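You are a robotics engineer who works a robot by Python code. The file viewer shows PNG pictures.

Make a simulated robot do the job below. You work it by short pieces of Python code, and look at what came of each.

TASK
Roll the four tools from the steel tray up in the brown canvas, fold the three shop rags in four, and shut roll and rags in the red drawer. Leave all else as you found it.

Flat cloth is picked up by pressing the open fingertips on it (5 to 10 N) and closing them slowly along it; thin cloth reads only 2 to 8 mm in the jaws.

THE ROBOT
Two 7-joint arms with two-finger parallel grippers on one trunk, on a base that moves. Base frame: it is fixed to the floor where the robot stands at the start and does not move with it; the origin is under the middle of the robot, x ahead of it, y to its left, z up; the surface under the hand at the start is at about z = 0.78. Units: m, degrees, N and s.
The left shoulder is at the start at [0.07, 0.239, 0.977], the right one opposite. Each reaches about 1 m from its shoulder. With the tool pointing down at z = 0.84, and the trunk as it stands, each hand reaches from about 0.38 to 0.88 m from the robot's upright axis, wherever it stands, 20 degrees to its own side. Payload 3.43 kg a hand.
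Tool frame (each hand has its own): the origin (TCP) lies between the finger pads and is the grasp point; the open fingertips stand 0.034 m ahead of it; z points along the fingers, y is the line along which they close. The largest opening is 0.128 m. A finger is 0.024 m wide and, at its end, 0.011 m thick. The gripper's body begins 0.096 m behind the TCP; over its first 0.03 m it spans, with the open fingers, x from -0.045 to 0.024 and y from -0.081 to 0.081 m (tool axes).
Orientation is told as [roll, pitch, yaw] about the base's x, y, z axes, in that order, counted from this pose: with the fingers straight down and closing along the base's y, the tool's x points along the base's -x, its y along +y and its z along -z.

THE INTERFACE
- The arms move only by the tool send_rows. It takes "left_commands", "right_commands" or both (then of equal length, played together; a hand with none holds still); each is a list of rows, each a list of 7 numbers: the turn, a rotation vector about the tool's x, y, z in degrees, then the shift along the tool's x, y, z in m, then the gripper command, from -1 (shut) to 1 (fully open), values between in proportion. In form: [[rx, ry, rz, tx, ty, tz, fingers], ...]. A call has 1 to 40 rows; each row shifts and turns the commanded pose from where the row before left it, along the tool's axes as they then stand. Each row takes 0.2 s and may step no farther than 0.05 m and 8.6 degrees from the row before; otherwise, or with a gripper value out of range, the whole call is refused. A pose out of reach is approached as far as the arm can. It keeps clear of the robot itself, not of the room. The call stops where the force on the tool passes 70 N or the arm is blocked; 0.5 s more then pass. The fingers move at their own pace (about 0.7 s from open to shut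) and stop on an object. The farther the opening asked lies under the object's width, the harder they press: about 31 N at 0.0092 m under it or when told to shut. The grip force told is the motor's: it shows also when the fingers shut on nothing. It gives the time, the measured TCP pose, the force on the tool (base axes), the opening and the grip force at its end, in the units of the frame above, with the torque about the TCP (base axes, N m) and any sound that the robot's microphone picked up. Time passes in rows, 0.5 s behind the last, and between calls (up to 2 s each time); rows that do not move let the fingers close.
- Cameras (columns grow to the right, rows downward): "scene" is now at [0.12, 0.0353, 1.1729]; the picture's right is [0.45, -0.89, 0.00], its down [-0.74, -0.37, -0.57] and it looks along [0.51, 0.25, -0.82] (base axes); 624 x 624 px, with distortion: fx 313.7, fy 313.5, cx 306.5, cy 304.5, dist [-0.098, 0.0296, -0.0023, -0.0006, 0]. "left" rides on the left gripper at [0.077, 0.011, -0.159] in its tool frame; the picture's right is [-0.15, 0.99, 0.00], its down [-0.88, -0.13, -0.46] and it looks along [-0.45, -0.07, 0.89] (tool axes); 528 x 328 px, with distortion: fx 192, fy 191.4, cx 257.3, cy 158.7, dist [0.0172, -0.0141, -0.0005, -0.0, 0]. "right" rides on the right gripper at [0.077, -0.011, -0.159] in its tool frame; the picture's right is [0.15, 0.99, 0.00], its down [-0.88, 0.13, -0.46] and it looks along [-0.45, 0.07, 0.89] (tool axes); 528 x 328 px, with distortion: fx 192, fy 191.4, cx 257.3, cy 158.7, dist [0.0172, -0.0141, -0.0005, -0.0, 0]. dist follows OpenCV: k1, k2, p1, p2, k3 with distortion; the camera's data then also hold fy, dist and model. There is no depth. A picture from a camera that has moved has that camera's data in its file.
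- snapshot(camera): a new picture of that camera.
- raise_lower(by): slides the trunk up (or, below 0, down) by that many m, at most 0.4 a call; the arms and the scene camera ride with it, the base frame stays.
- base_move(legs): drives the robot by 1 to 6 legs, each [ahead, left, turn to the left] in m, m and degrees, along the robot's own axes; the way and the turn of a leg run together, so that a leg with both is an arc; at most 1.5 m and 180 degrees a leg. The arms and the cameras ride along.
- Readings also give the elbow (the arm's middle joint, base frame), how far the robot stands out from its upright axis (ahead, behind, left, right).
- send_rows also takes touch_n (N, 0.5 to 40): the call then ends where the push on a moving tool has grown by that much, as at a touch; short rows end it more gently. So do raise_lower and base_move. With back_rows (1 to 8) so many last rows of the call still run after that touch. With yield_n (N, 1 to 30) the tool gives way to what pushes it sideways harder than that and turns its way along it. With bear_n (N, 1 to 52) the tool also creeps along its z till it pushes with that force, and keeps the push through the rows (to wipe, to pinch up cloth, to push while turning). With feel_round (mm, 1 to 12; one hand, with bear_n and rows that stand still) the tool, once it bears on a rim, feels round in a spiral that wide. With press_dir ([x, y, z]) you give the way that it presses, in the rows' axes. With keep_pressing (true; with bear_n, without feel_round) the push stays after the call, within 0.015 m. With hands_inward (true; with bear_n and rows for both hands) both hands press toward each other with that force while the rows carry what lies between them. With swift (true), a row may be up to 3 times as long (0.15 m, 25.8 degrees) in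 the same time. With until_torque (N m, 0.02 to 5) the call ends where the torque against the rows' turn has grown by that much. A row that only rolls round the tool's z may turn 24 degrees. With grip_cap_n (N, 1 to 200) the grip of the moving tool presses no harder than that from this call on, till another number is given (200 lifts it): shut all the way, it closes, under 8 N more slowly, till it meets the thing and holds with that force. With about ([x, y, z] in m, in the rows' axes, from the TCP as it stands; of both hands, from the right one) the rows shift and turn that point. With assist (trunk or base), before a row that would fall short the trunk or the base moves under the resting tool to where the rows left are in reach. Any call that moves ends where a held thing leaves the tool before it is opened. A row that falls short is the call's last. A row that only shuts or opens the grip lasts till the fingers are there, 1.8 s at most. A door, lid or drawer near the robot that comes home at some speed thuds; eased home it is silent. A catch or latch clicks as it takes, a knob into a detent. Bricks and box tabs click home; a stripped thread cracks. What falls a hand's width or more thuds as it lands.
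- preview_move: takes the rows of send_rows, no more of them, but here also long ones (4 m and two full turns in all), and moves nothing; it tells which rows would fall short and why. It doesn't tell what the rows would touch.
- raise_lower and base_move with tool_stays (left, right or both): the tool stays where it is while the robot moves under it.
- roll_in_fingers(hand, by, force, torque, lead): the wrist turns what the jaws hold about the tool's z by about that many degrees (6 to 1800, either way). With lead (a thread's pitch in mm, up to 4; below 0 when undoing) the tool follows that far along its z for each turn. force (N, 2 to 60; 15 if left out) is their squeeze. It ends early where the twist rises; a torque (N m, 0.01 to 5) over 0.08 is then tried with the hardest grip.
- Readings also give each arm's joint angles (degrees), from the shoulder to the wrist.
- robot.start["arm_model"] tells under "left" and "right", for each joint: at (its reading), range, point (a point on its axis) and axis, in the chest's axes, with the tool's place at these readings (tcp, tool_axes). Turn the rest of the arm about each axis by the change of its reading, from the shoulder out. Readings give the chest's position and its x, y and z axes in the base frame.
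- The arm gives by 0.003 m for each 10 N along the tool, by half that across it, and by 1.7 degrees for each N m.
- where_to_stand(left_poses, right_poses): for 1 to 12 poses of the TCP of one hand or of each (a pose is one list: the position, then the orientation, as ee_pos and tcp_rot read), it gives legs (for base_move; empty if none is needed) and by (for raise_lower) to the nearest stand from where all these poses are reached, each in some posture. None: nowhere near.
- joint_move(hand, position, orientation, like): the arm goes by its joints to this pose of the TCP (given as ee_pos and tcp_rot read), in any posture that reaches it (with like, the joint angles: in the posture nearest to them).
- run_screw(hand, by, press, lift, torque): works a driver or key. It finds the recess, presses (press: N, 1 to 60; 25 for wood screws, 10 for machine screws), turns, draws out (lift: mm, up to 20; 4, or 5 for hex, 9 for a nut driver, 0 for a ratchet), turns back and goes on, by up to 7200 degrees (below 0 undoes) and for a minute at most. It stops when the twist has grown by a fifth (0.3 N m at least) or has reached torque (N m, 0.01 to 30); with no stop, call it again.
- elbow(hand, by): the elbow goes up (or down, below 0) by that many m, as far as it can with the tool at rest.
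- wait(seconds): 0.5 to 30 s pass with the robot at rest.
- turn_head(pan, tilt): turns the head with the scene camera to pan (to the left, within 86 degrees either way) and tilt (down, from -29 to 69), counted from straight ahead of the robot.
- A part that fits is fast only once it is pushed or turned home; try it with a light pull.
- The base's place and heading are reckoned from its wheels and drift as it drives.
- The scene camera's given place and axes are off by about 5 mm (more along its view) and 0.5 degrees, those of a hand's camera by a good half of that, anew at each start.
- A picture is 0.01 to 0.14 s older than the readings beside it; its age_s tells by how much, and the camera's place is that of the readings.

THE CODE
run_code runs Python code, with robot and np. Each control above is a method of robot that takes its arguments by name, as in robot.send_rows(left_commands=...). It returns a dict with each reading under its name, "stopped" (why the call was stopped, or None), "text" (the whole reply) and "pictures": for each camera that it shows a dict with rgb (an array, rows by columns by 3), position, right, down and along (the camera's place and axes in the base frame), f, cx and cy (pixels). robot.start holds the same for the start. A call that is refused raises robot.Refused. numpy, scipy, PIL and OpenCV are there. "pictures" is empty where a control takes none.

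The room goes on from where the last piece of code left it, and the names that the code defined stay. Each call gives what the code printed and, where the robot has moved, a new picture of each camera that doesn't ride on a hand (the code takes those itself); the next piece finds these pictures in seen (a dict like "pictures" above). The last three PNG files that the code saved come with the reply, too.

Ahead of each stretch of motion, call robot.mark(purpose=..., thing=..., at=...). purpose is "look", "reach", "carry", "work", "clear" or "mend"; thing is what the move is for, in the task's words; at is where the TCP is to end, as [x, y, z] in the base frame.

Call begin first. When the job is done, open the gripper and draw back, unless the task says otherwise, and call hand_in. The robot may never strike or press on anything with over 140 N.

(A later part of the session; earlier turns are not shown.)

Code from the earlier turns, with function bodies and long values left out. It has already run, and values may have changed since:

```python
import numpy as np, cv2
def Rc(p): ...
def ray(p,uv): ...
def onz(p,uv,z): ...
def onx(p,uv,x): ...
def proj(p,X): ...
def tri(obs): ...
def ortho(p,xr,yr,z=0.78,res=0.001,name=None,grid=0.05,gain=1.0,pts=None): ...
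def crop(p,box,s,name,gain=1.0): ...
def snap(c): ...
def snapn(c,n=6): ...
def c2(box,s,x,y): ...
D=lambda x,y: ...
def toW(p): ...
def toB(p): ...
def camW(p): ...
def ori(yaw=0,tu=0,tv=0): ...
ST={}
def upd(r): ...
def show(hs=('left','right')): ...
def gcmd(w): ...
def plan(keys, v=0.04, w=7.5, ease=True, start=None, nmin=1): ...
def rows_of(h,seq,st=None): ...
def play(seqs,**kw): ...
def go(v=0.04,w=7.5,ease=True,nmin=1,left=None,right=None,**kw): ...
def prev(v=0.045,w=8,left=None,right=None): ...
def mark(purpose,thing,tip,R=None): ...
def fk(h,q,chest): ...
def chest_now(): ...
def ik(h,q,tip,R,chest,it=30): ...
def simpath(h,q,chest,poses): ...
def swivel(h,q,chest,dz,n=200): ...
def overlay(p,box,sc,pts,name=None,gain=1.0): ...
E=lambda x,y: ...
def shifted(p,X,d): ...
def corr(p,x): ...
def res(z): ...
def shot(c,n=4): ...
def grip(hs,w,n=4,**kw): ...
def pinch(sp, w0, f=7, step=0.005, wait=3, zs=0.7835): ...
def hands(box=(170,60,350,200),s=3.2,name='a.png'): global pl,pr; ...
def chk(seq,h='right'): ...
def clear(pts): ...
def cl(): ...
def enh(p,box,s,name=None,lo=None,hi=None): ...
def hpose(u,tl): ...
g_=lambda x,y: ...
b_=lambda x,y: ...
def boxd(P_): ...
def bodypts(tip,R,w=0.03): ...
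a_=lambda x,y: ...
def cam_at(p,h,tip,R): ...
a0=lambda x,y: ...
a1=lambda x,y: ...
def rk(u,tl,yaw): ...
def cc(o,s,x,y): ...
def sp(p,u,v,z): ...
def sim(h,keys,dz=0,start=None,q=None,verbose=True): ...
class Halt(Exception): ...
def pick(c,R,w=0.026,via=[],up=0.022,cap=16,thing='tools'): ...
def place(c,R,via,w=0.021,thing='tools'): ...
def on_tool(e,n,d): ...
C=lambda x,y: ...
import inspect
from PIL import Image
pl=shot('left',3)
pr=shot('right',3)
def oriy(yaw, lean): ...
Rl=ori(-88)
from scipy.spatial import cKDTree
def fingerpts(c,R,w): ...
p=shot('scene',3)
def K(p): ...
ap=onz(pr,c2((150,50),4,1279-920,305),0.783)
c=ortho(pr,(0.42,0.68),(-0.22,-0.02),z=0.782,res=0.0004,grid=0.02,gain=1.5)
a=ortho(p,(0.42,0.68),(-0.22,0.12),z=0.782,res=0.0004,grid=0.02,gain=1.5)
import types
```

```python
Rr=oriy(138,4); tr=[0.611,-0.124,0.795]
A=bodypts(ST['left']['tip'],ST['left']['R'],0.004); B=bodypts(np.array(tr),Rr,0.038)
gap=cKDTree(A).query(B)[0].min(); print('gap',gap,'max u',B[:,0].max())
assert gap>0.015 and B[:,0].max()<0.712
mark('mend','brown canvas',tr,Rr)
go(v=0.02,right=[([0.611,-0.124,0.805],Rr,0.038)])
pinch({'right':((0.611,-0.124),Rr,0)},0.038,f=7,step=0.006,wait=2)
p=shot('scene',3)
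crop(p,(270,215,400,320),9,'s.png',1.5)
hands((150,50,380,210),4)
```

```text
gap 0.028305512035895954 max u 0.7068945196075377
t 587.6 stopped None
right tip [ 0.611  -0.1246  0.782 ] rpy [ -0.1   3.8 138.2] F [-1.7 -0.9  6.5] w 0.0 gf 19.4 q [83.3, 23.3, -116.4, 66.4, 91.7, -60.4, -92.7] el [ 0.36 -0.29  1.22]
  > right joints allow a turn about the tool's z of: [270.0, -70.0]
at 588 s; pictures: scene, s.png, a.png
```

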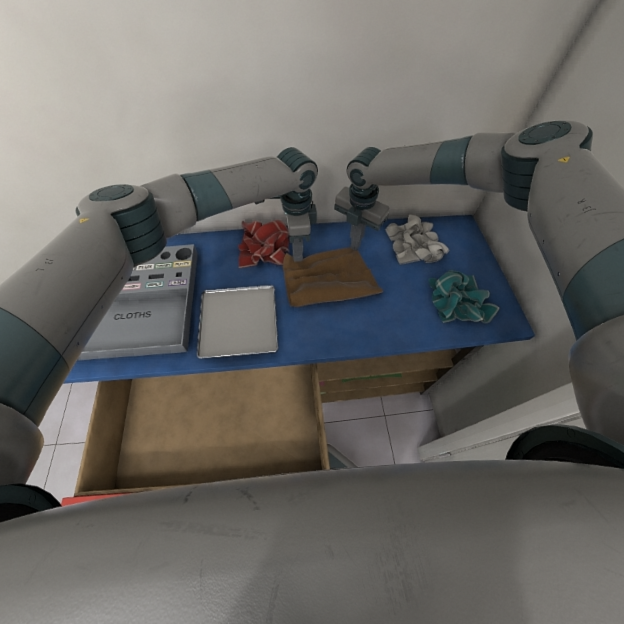

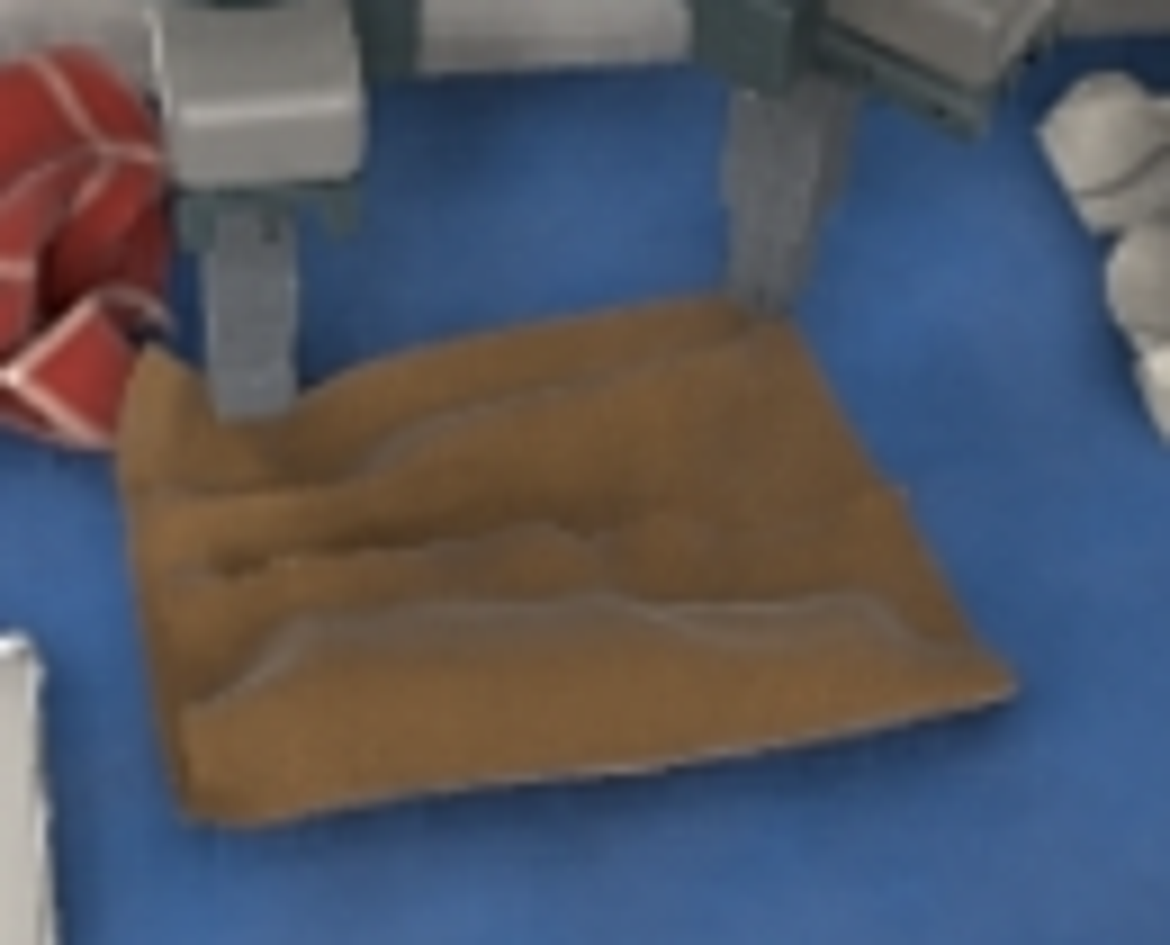

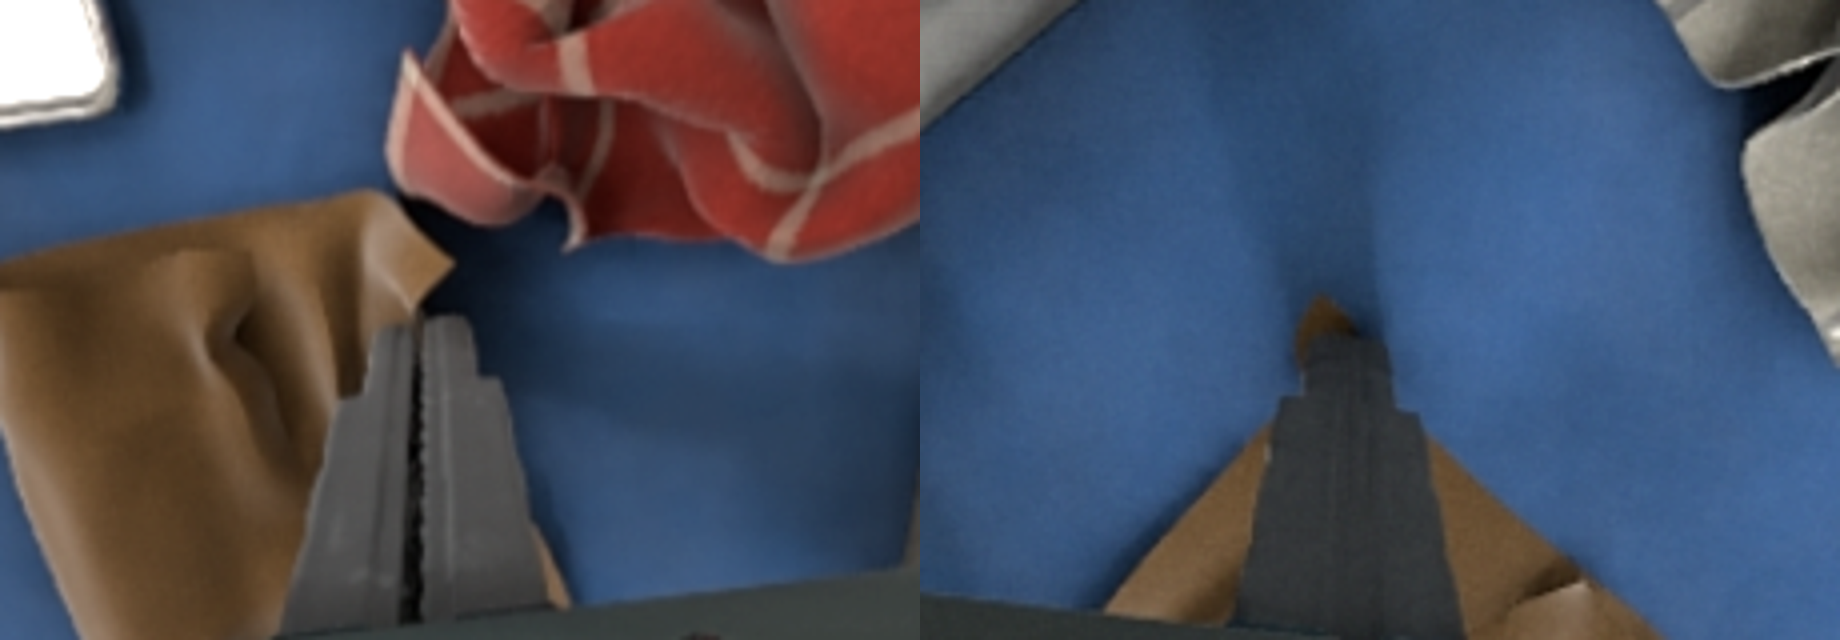

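```python
mark('work','brown canvas',[0.605,-0.13,0.82],Rr)
go(v=0.012,right=[([0.610,-0.125,0.797],oriy(136,4),0),([0.604,-0.129,0.82],oriy(125,3),0)])
show(['left','right'])
p=shot('scene',3)
crop(p,(270,215,400,320),9,'s.png',1.5)
hands((150,50,380,210),4)
```

```text
t 589.2 stopped None
left tip [0.5634 0.0461 0.808 ] rpy [ -0.4   0.1 -88. ] F [ 0.3 -0.4  0.3] w 0.0015 gf 29.7 q [72.8, 1.9, -91.5, 59.4, 76.2, -79.7, -29.4] el [0.36 0.31 1.15]
right tip [ 0.6038 -0.1285  0.8172] rpy [  0.1   3.2 124.9] F [-0.1  0.3  0.5] w 0.0 gf 19.4 q [86.3, 25.4, -115.4, 70.7, 92.3, -64.0, -78.2] el [ 0.35 -0.31  1.24]
  > right joints allow a turn about the tool's z of: [260.0, -90.0]
at 589 s; pictures: scene, s.png, a.png
```

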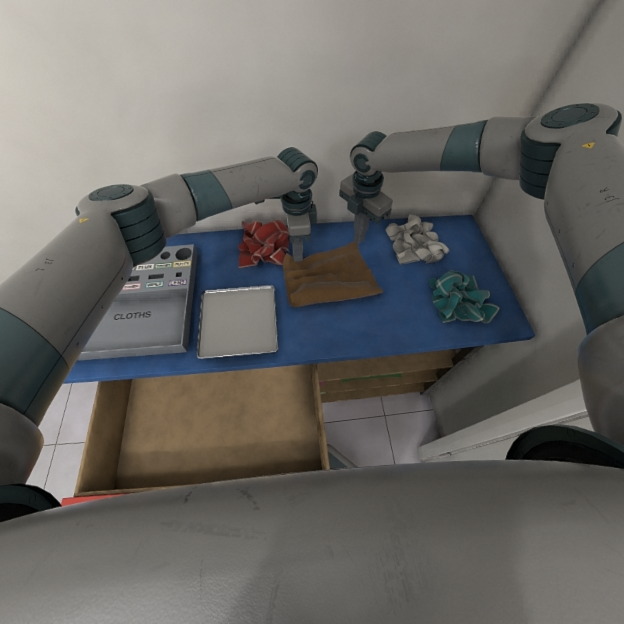

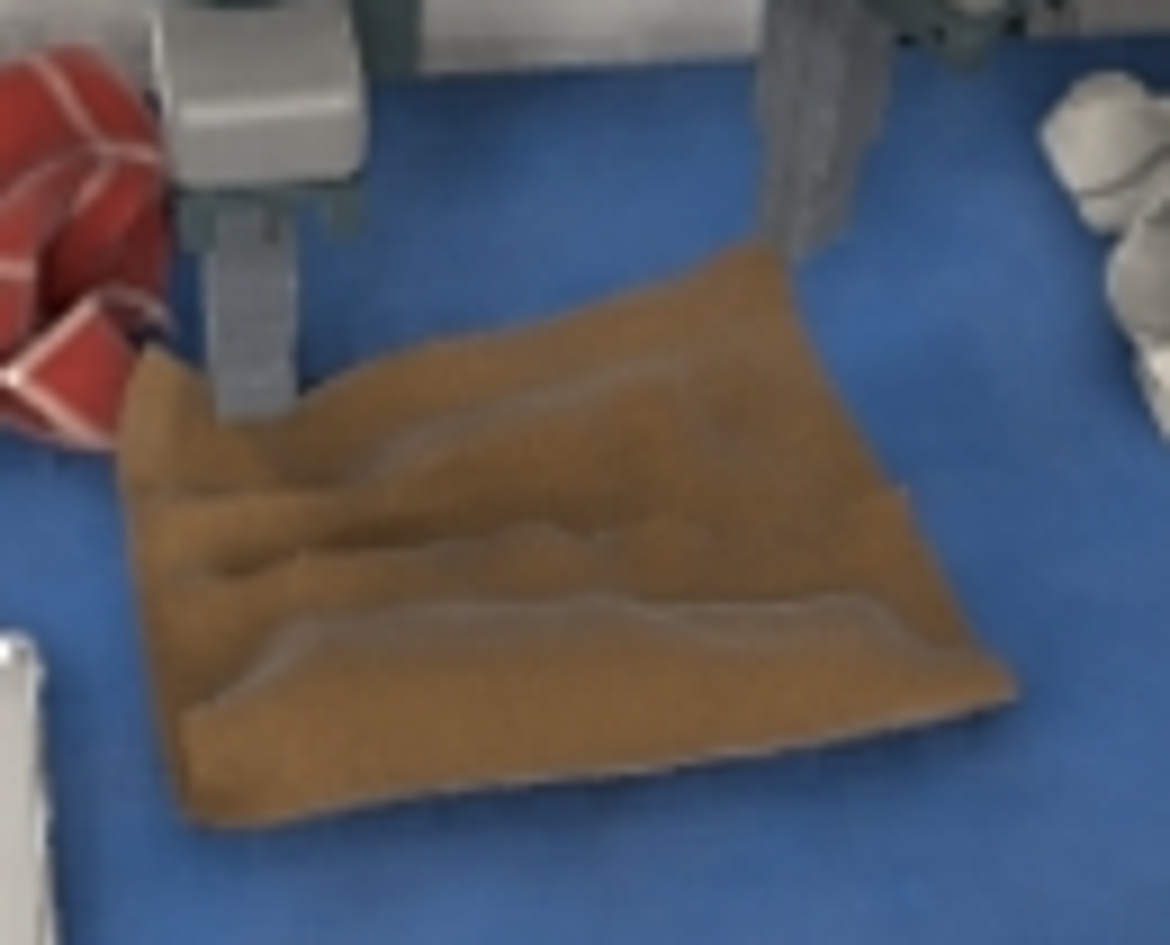

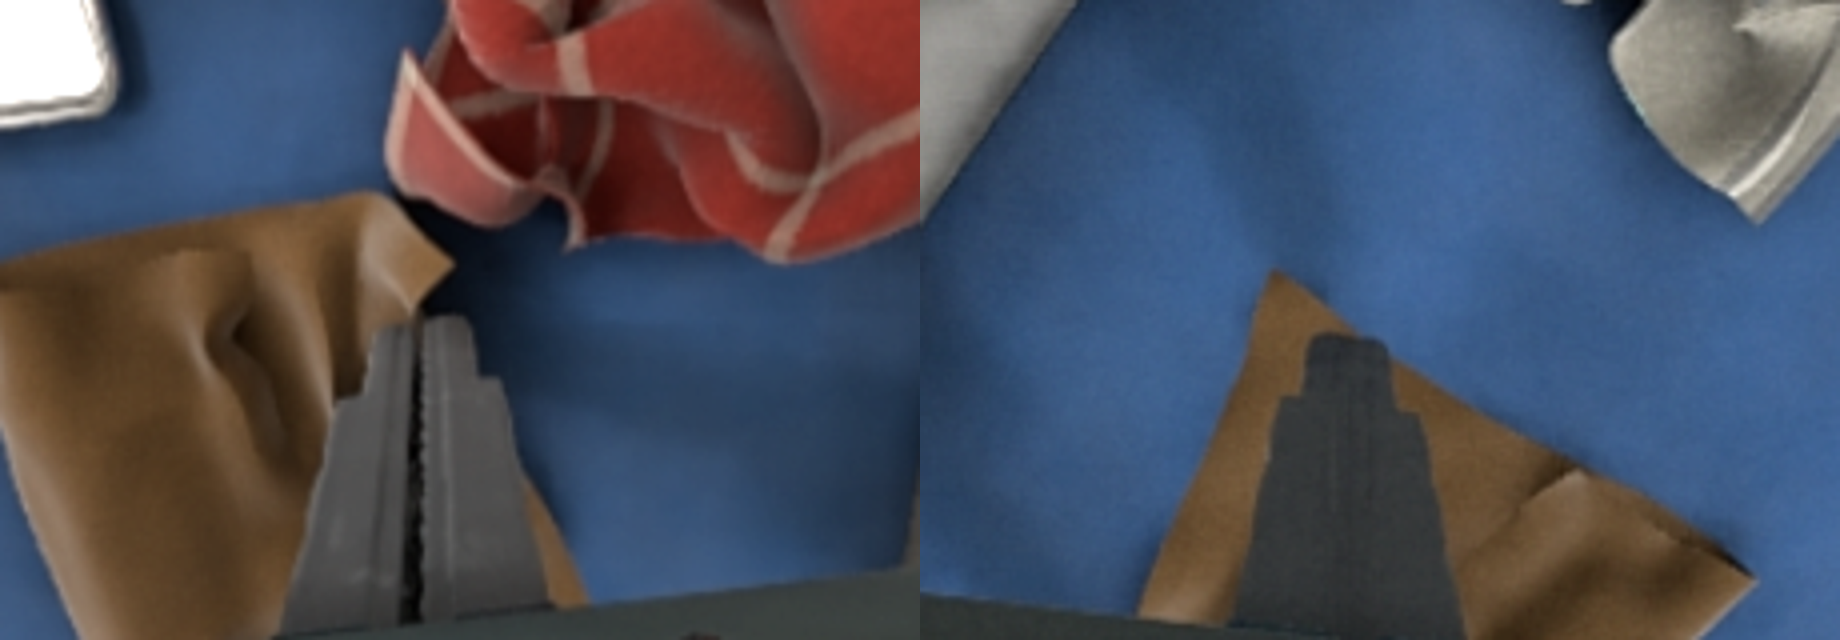

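```python
ap=onz(pr,c2((150,50),4,1276-920,268),0.783); print(ap)
Rr=ori(136); c0=(0.607,-0.113)
A=bodypts(ST['left']['tip'],ST['left']['R'],0.004); B=bodypts(np.array([*c0,0.79]),Rr,0.05)
gap=cKDTree(A).query(B)[0].min(); print('gap',gap,'max u',B[:,0].max())
assert gap>0.015 and B[:,0].max()<0.713
mark('mend','brown canvas',[*c0,0.783],Rr)
go(v=0.02,right=[([*c0,0.805],Rr,0.05)])
pinch({'right':(c0,Rr,0)},0.05,f=7,step=0.005,wait=3)
p=shot('scene',3)
crop(p,(270,215,400,320),9,'s.png',1.5)
hands((150,50,380,210),4)
```

```text
[ 0.6349 -0.1304  0.783 ]
gap 0.026855806864650403 max u 0.7104404210033165
t 596.7 stopped None
right tip [ 0.6069 -0.111   0.7818] rpy [ -0.5  -0.2 135.7] F [0.9 2.6 6.7] w 0.0023 gf 9.8 q [81.9, 23.0, -113.5, 64.1, 95.0, -62.2, -94.0] el [ 0.35 -0.29  1.21]
  > right joints allow a turn about the tool's z of: [270.0, -70.0]
at 597 s; pictures: scene, s.png, a.png
```

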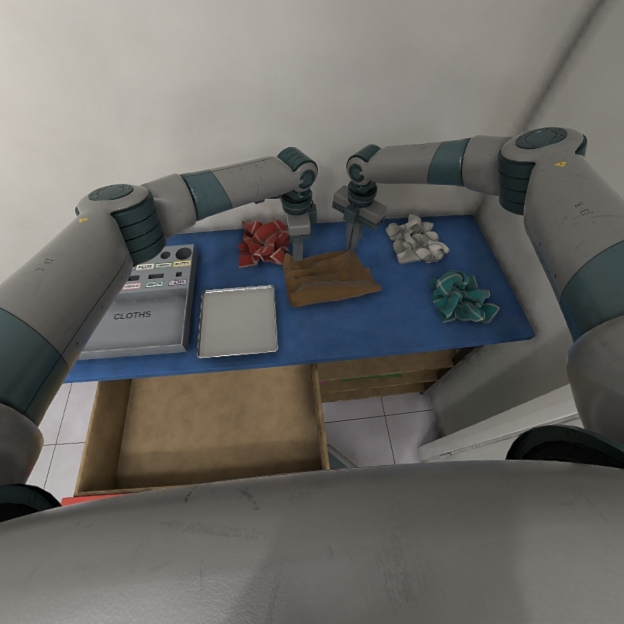

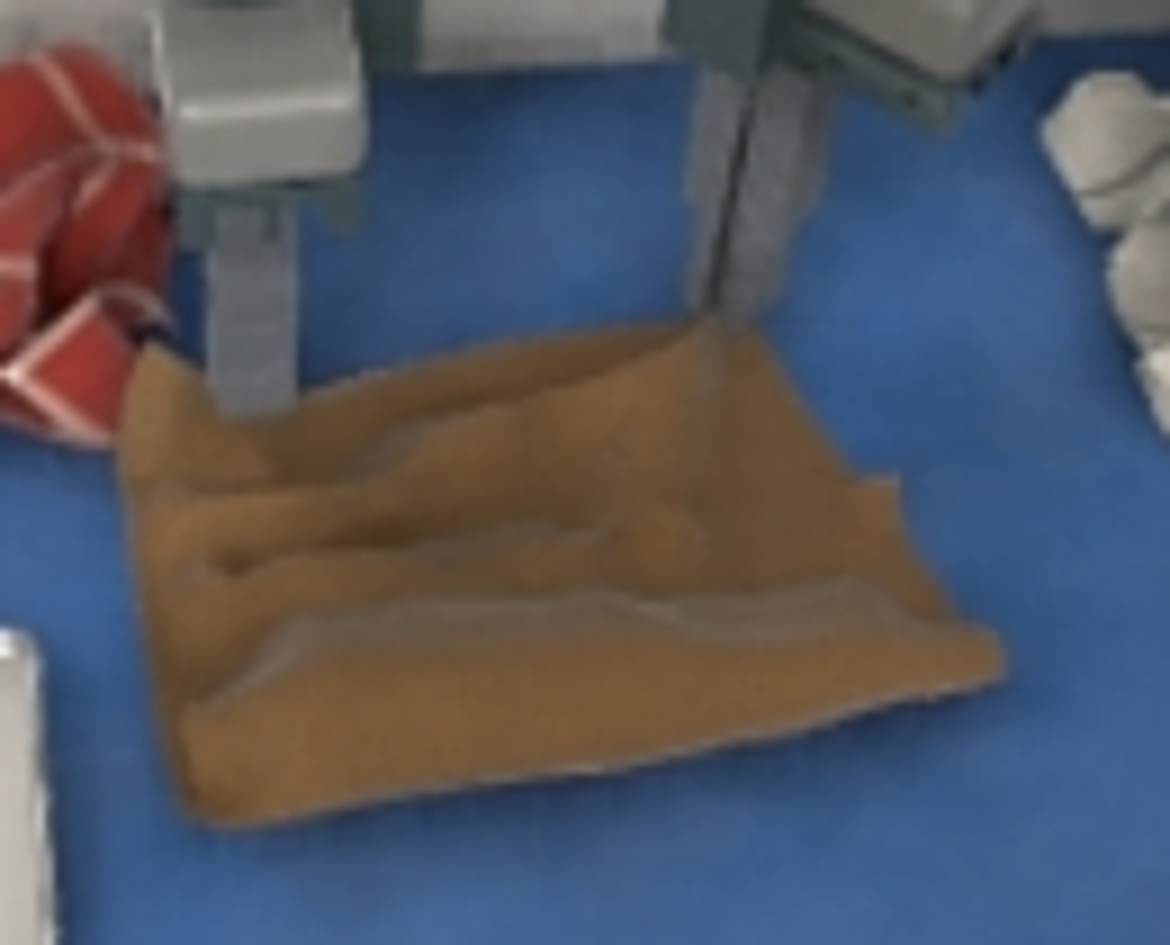

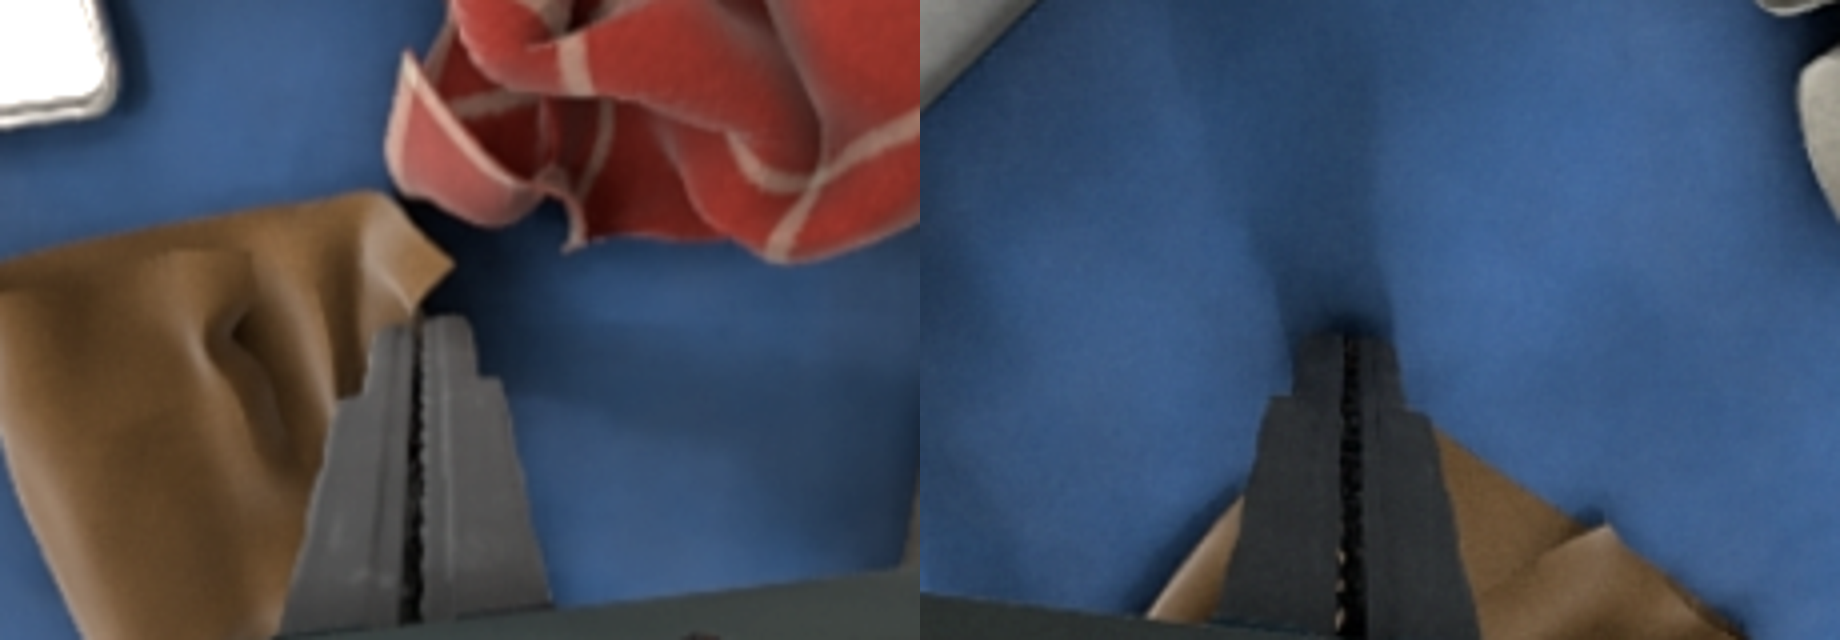

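```python
KK=dict(left=[([0.561,0.047,0.818],Rl,0),([0.546,0.048,0.843],Rl,0),([0.518,0.049,0.861],Rl,0),([0.487,0.049,0.868],Rl,0)],
 right=[([0.600,-0.117,0.818],ori(125),0),([0.569,-0.126,0.866],ori(110),0),([0.529,-0.132,0.892],ori(99),0),([0.485,-0.135,0.900],ori(94),0)])
chk(plan(KK,0.025)['right'])
mark('work','brown canvas',[0.485,-0.135,0.90],ori(94))
go(v=0.025,**KK); show(['left','right'])
p=shot('scene',3)
crop(p,(270,215,400,320),9,'s.png',1.5)
hands((150,50,380,210),4)
```

```text
right clear 0.055 err 0.000 [  97.   38. -117.  102.   91.  -67.  -32.]
t 599.0 stopped None
left tip [0.4868 0.0455 0.8699] rpy [  0.2  -0.3 -88.1] F [-0.1 -7.2  1.9] w 0.0015 gf 30.1 q [76.4, 9.0, -91.0, 84.4, 76.5, -85.2, -12.4] el [0.37 0.37 1.18]
right tip [ 0.4846 -0.1339  0.898 ] rpy [-0.2  0.  94.2] F [ 0.1  7.6 -1.2] w 0.0023 gf 9.2 q [97.2, 38.3, -117.7, 102.3, 90.3, -66.0, -31.2] el [ 0.31 -0.39  1.31]
  > left joints allow a turn about the tool's z of: [160.0, -200.0]
  > right joints allow a turn about the tool's z of: [200.0, -140.0]
at 599 s; pictures: scene, s.png, a.png
```

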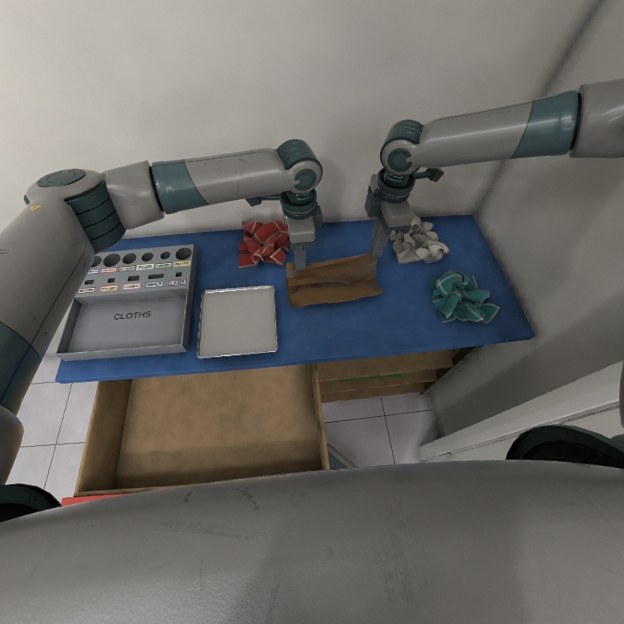

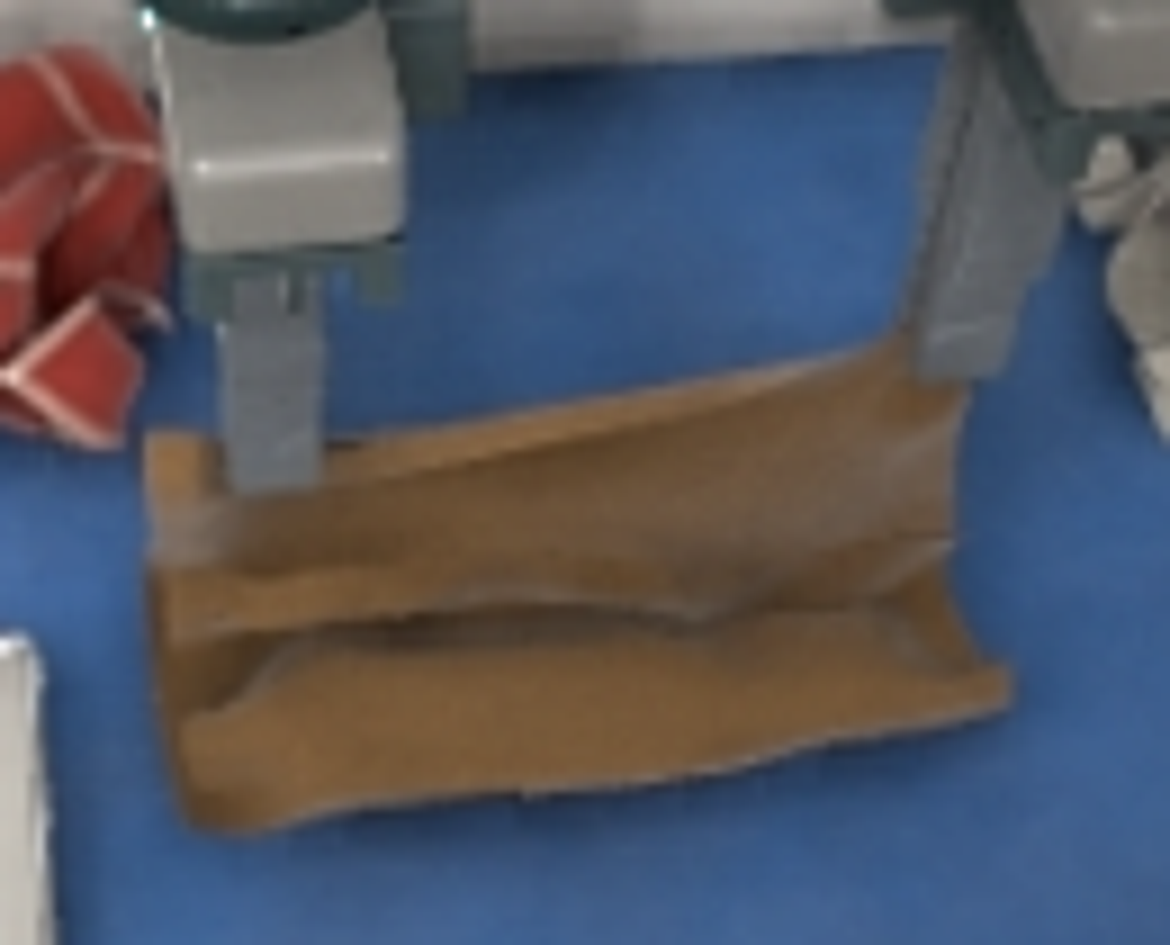

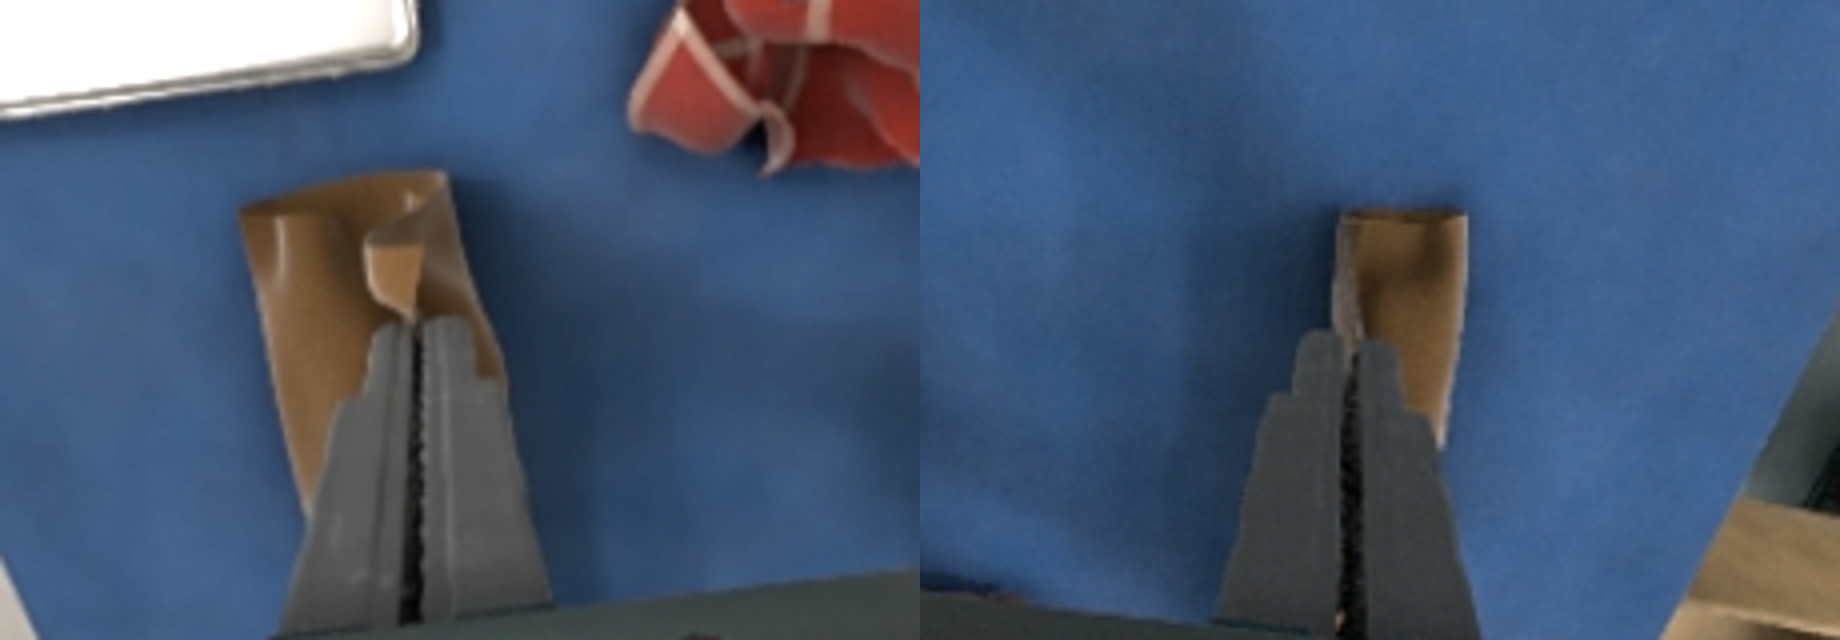

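```python
b=ortho(pl,(0.38,0.56),(-0.02,0.14),z=0.786,res=0.0003,grid=0.02,gain=1.6)
c=ortho(pr,(0.38,0.56),(-0.22,-0.06),z=0.786,res=0.0003,grid=0.02,gain=1.5)
Image.fromarray(np.hstack([b,c])).save('a.png')
a=ortho(p,(0.38,0.62),(-0.22,0.12),z=0.786,res=0.0004,grid=0.02,gain=1.5,name='s.png')
```

```text
at 599 s; pictures: a.png, s.png
```

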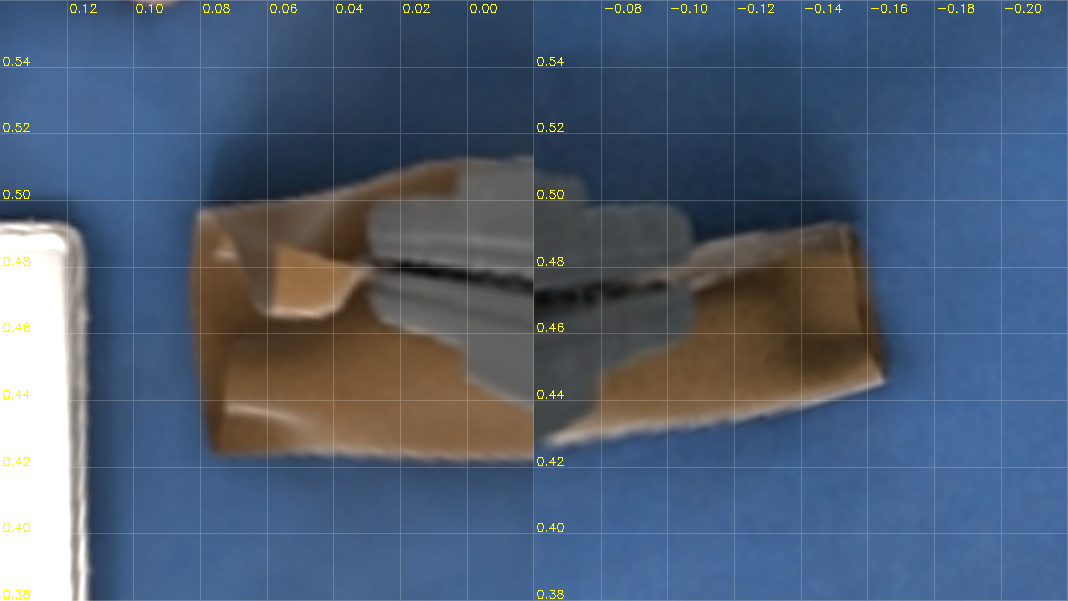

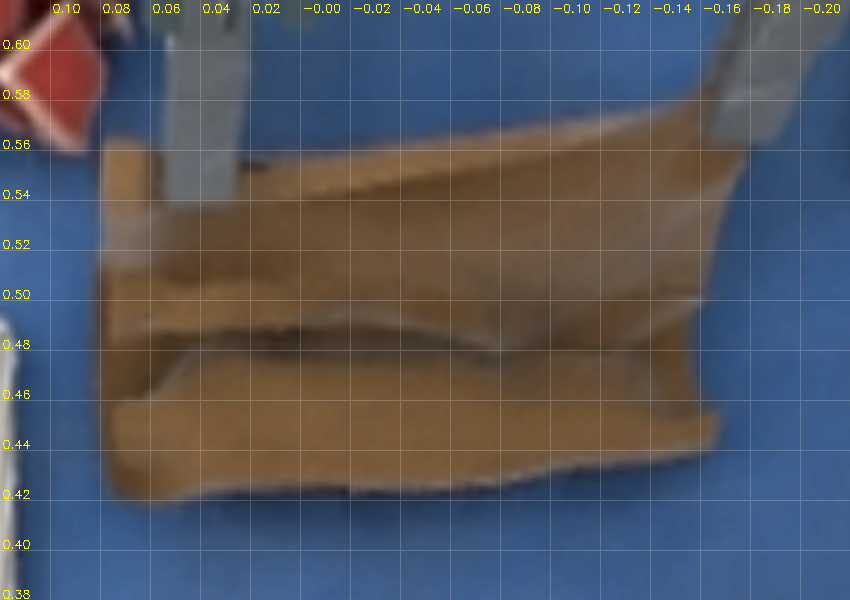

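```python
go(v=0.012,left=[([0.472,0.046,0.893],Rl,0)],right=[([0.468,-0.130,0.901],ori(92),0)]); show(['left','right'])
p=shot('scene',3); pl=shot('left',2); pr=shot('right',2)
def views(u0=0.36,u1=0.56,z=0.786):
    b=ortho(pl,(u0,u1),(-0.02,0.14),z=z,res=0.0003,grid=0.02,gain=1.6)
    c=ortho(pr,(u0,u1),(-0.22,-0.06),z=z,res=0.0003,grid=0.02,gain=1.5)
    Image.fromarray(np.hstack([b,c])).save('a.png')
    ortho(p,(u0,u1+0.06),(-0.22,0.12),z=z,res=0.0004,grid=0.02,gain=1.5,name='s.png')
views()
```

```text
t 600.1 stopped None
left tip [0.4724 0.0478 0.8917] rpy [ -0.2   0.3 -88.1] F [-0.3 -3.2  0.4] w 0.0015 gf 29.8 q [77.7, 9.7, -90.1, 88.2, 77.8, -87.7, -9.7] el [0.37 0.37 1.19]
right tip [ 0.4678 -0.1318  0.9011] rpy [ 0.2  0.5 91.9] F [0.5 3.4 0. ] w 0.0023 gf 9.2 q [97.7, 38.9, -117.8, 105.5, 89.5, -66.8, -26.2] el [ 0.31 -0.4   1.31]
  > left joints allow a turn about the tool's z of: [160.0, -190.0]
  > right joints allow a turn about the tool's z of: [200.0, -140.0]
at 600 s; pictures: scene, a.png, s.png
```

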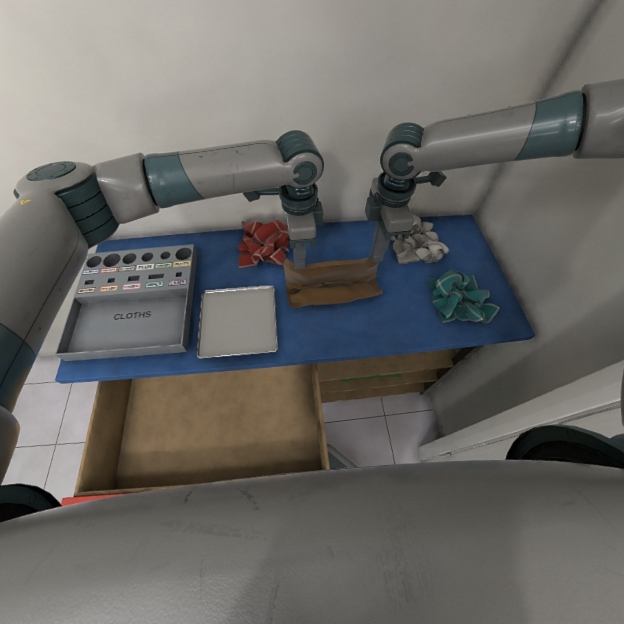

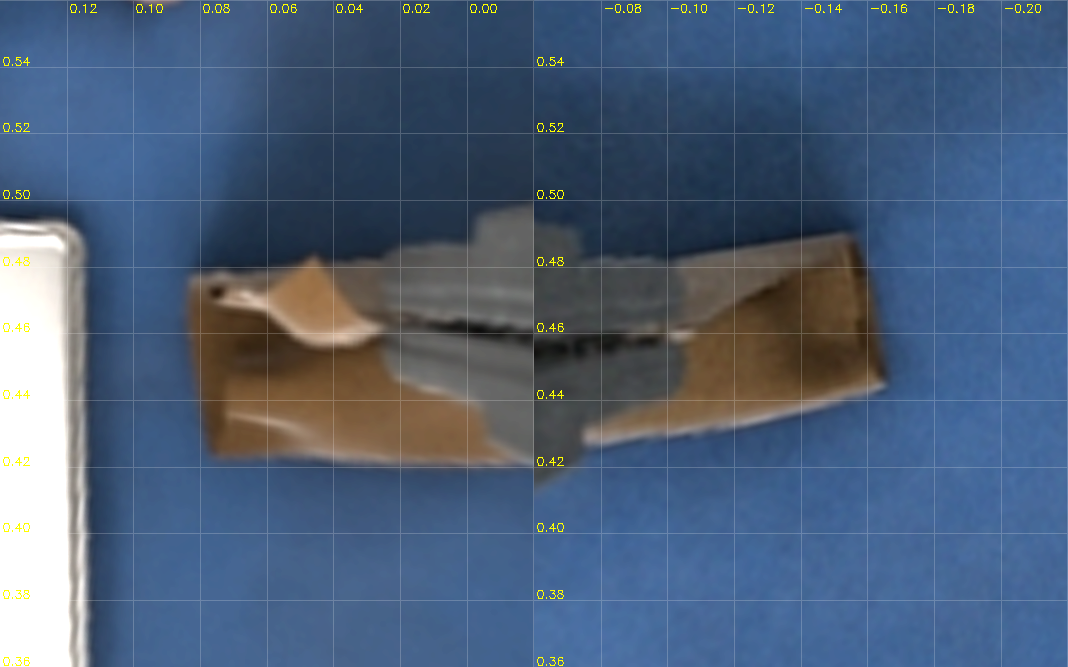

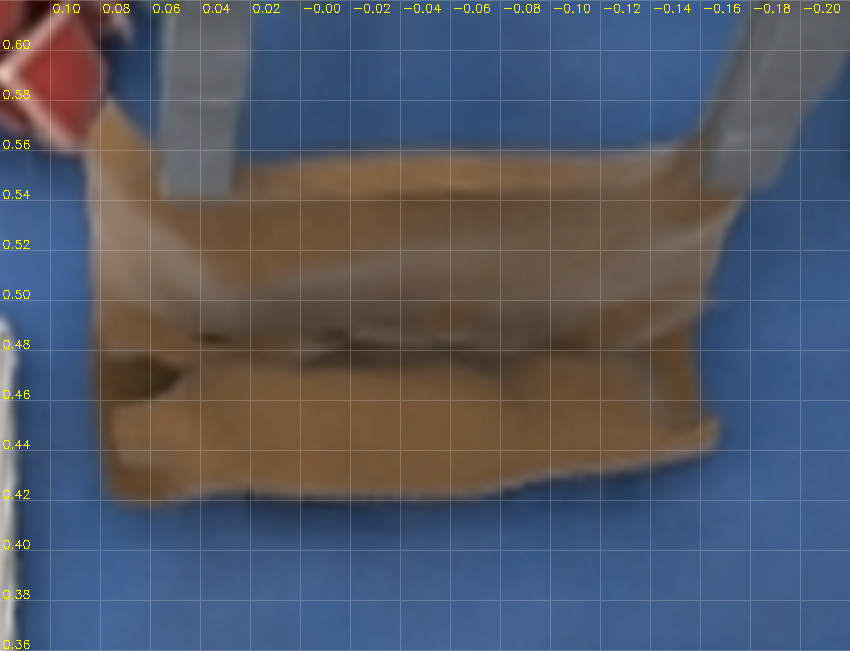

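```python
KK=dict(left=[([0.436,0.045,0.894],Rl,0),([0.402,0.044,0.873],Rl,0),([0.381,0.043,0.843],Rl,0)],
 right=[([0.436,-0.131,0.898],ori(92),0),([0.401,-0.132,0.876],ori(92),0),([0.380,-0.133,0.845],ori(92),0)])
c_,e_=chk(plan(KK,0.025)['right']); assert c_>0.025
mark('work','brown canvas',[0.38,-0.133,0.845],ori(92))
go(v=0.02,**KK); show(['left','right'])
p=shot('scene',3); pl=shot('left',2); pr=shot('right',2); views(0.33,0.53)
```

```text
right clear 0.041 err 0.000 [  93.   42. -122.  119.   76.  -63.  -12.]
t 602.3 stopped None
left tip [0.3807 0.0433 0.8424] rpy [  0.    0.2 -87.6] F [ 0.  -1.   0.3] w 0.0015 gf 29.7 q [72.1, 11.0, -93.5, 102.2, 71.1, -87.3, 4.3] el [0.36 0.38 1.14]
right tip [ 0.3797 -0.1335  0.8451] rpy [ 0.2 -0.1 92.1] F [0.7 0.8 0.6] w 0.0023 gf 9.1 q [93.0, 42.7, -121.6, 119.2, 76.6, -63.2, -12.7] el [ 0.29 -0.42  1.28]
  > left joints allow a turn about the tool's z of: [180.0, -180.0]
  > right joints allow a turn about the tool's z of: [190.0, -160.0]
at 602 s; pictures: scene, a.png, s.png
```

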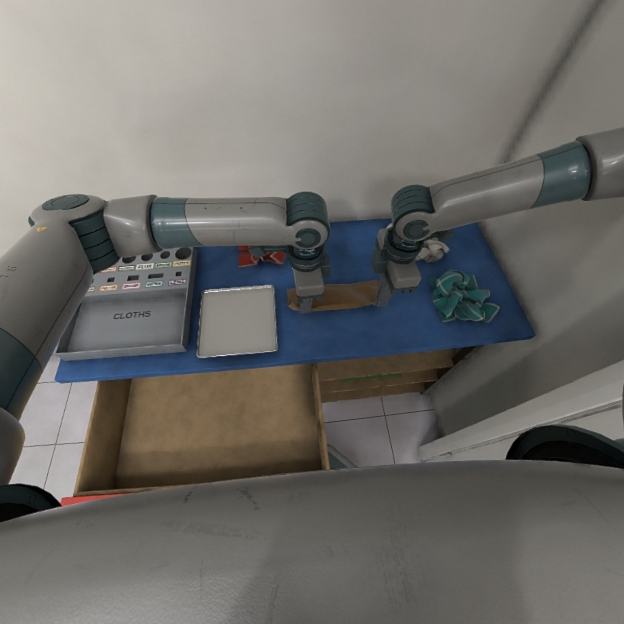

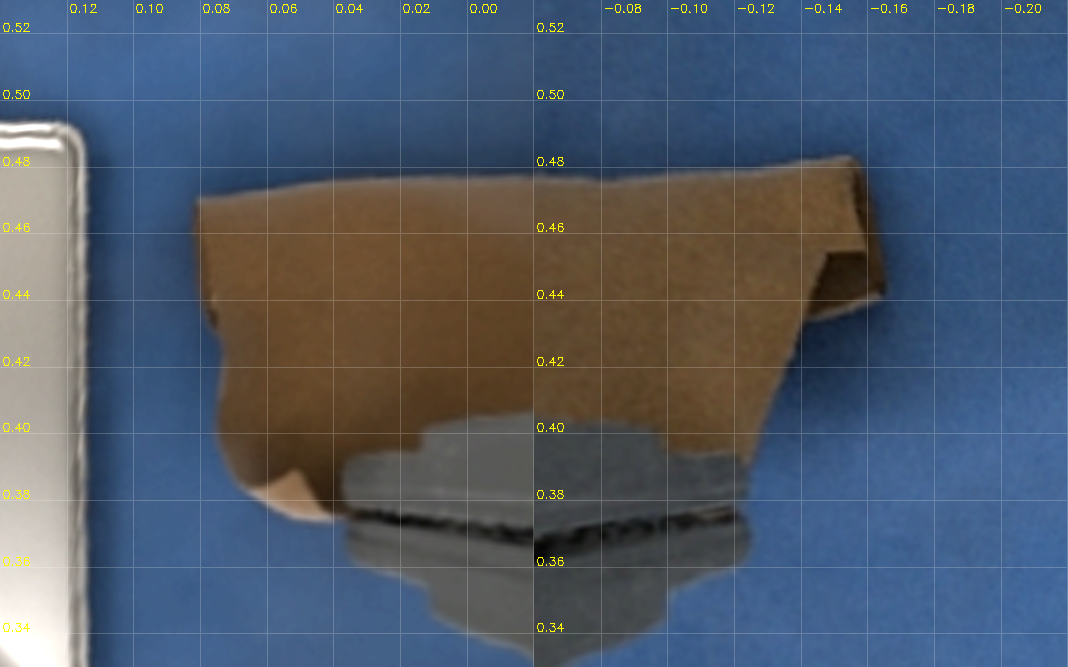

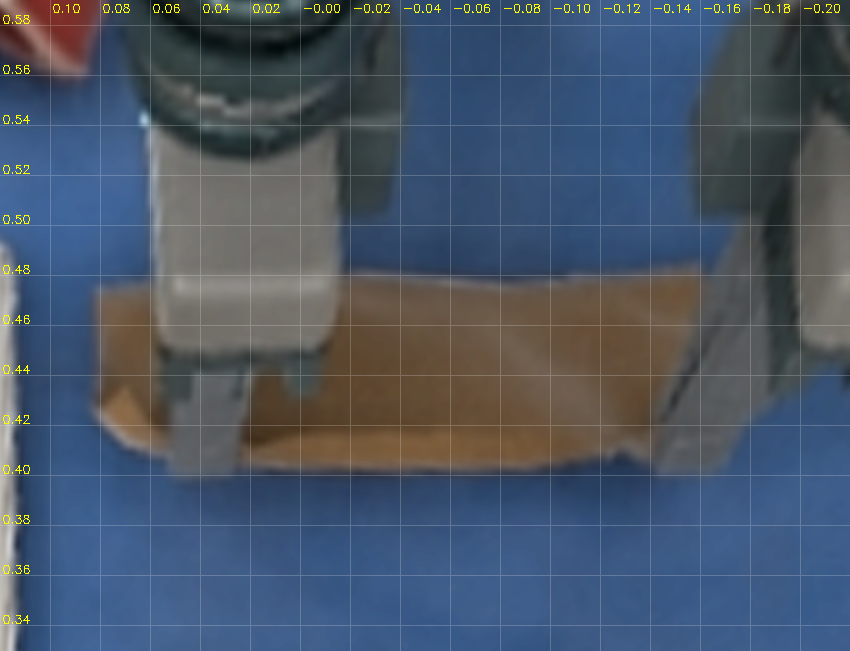

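```python
KK=dict(left=[([0.368,0.040,0.815],Rl,0),([0.367,0.039,0.791],Rl,0)],
 right=[([0.366,-0.137,0.815],ori(92),0),([0.364,-0.138,0.791],ori(92),0)])
c_,e_=chk(plan(KK,0.025)['right']); assert c_>0.022
mark('work','brown canvas',[0.364,-0.138,0.791],ori(92))
go(v=0.014,**KK); show(['left','right'])
p=shot('scene',3); pl=shot('left',2); pr=shot('right',2); views(0.32,0.52)
```

```text
right clear 0.039 err 0.000 [  87.   42. -123.  117.   70.  -61.  -10.]
t 604.1 stopped None
left tip [0.3669 0.0386 0.7924] rpy [  0.    0.  -88.1] F [ 0.1 -1.5  4. ] w 0.0015 gf 30.2 q [68.0, 10.2, -96.9, 100.1, 66.5, -83.7, 4.1] el [0.35 0.37 1.11]
right tip [ 0.3644 -0.1379  0.7913] rpy [-0.2  0.3 92.1] F [-0.2  0.4  0.9] w 0.0023 gf 9.5 q [86.6, 42.0, -123.2, 117.7, 68.6, -60.7, -9.6] el [ 0.29 -0.42  1.24]
  > left joints allow a turn about the tool's z of: [180.0, -190.0]
  > right joints allow a turn about the tool's z of: [190.0, -170.0]
at 604 s; pictures: scene, a.png, s.png
```

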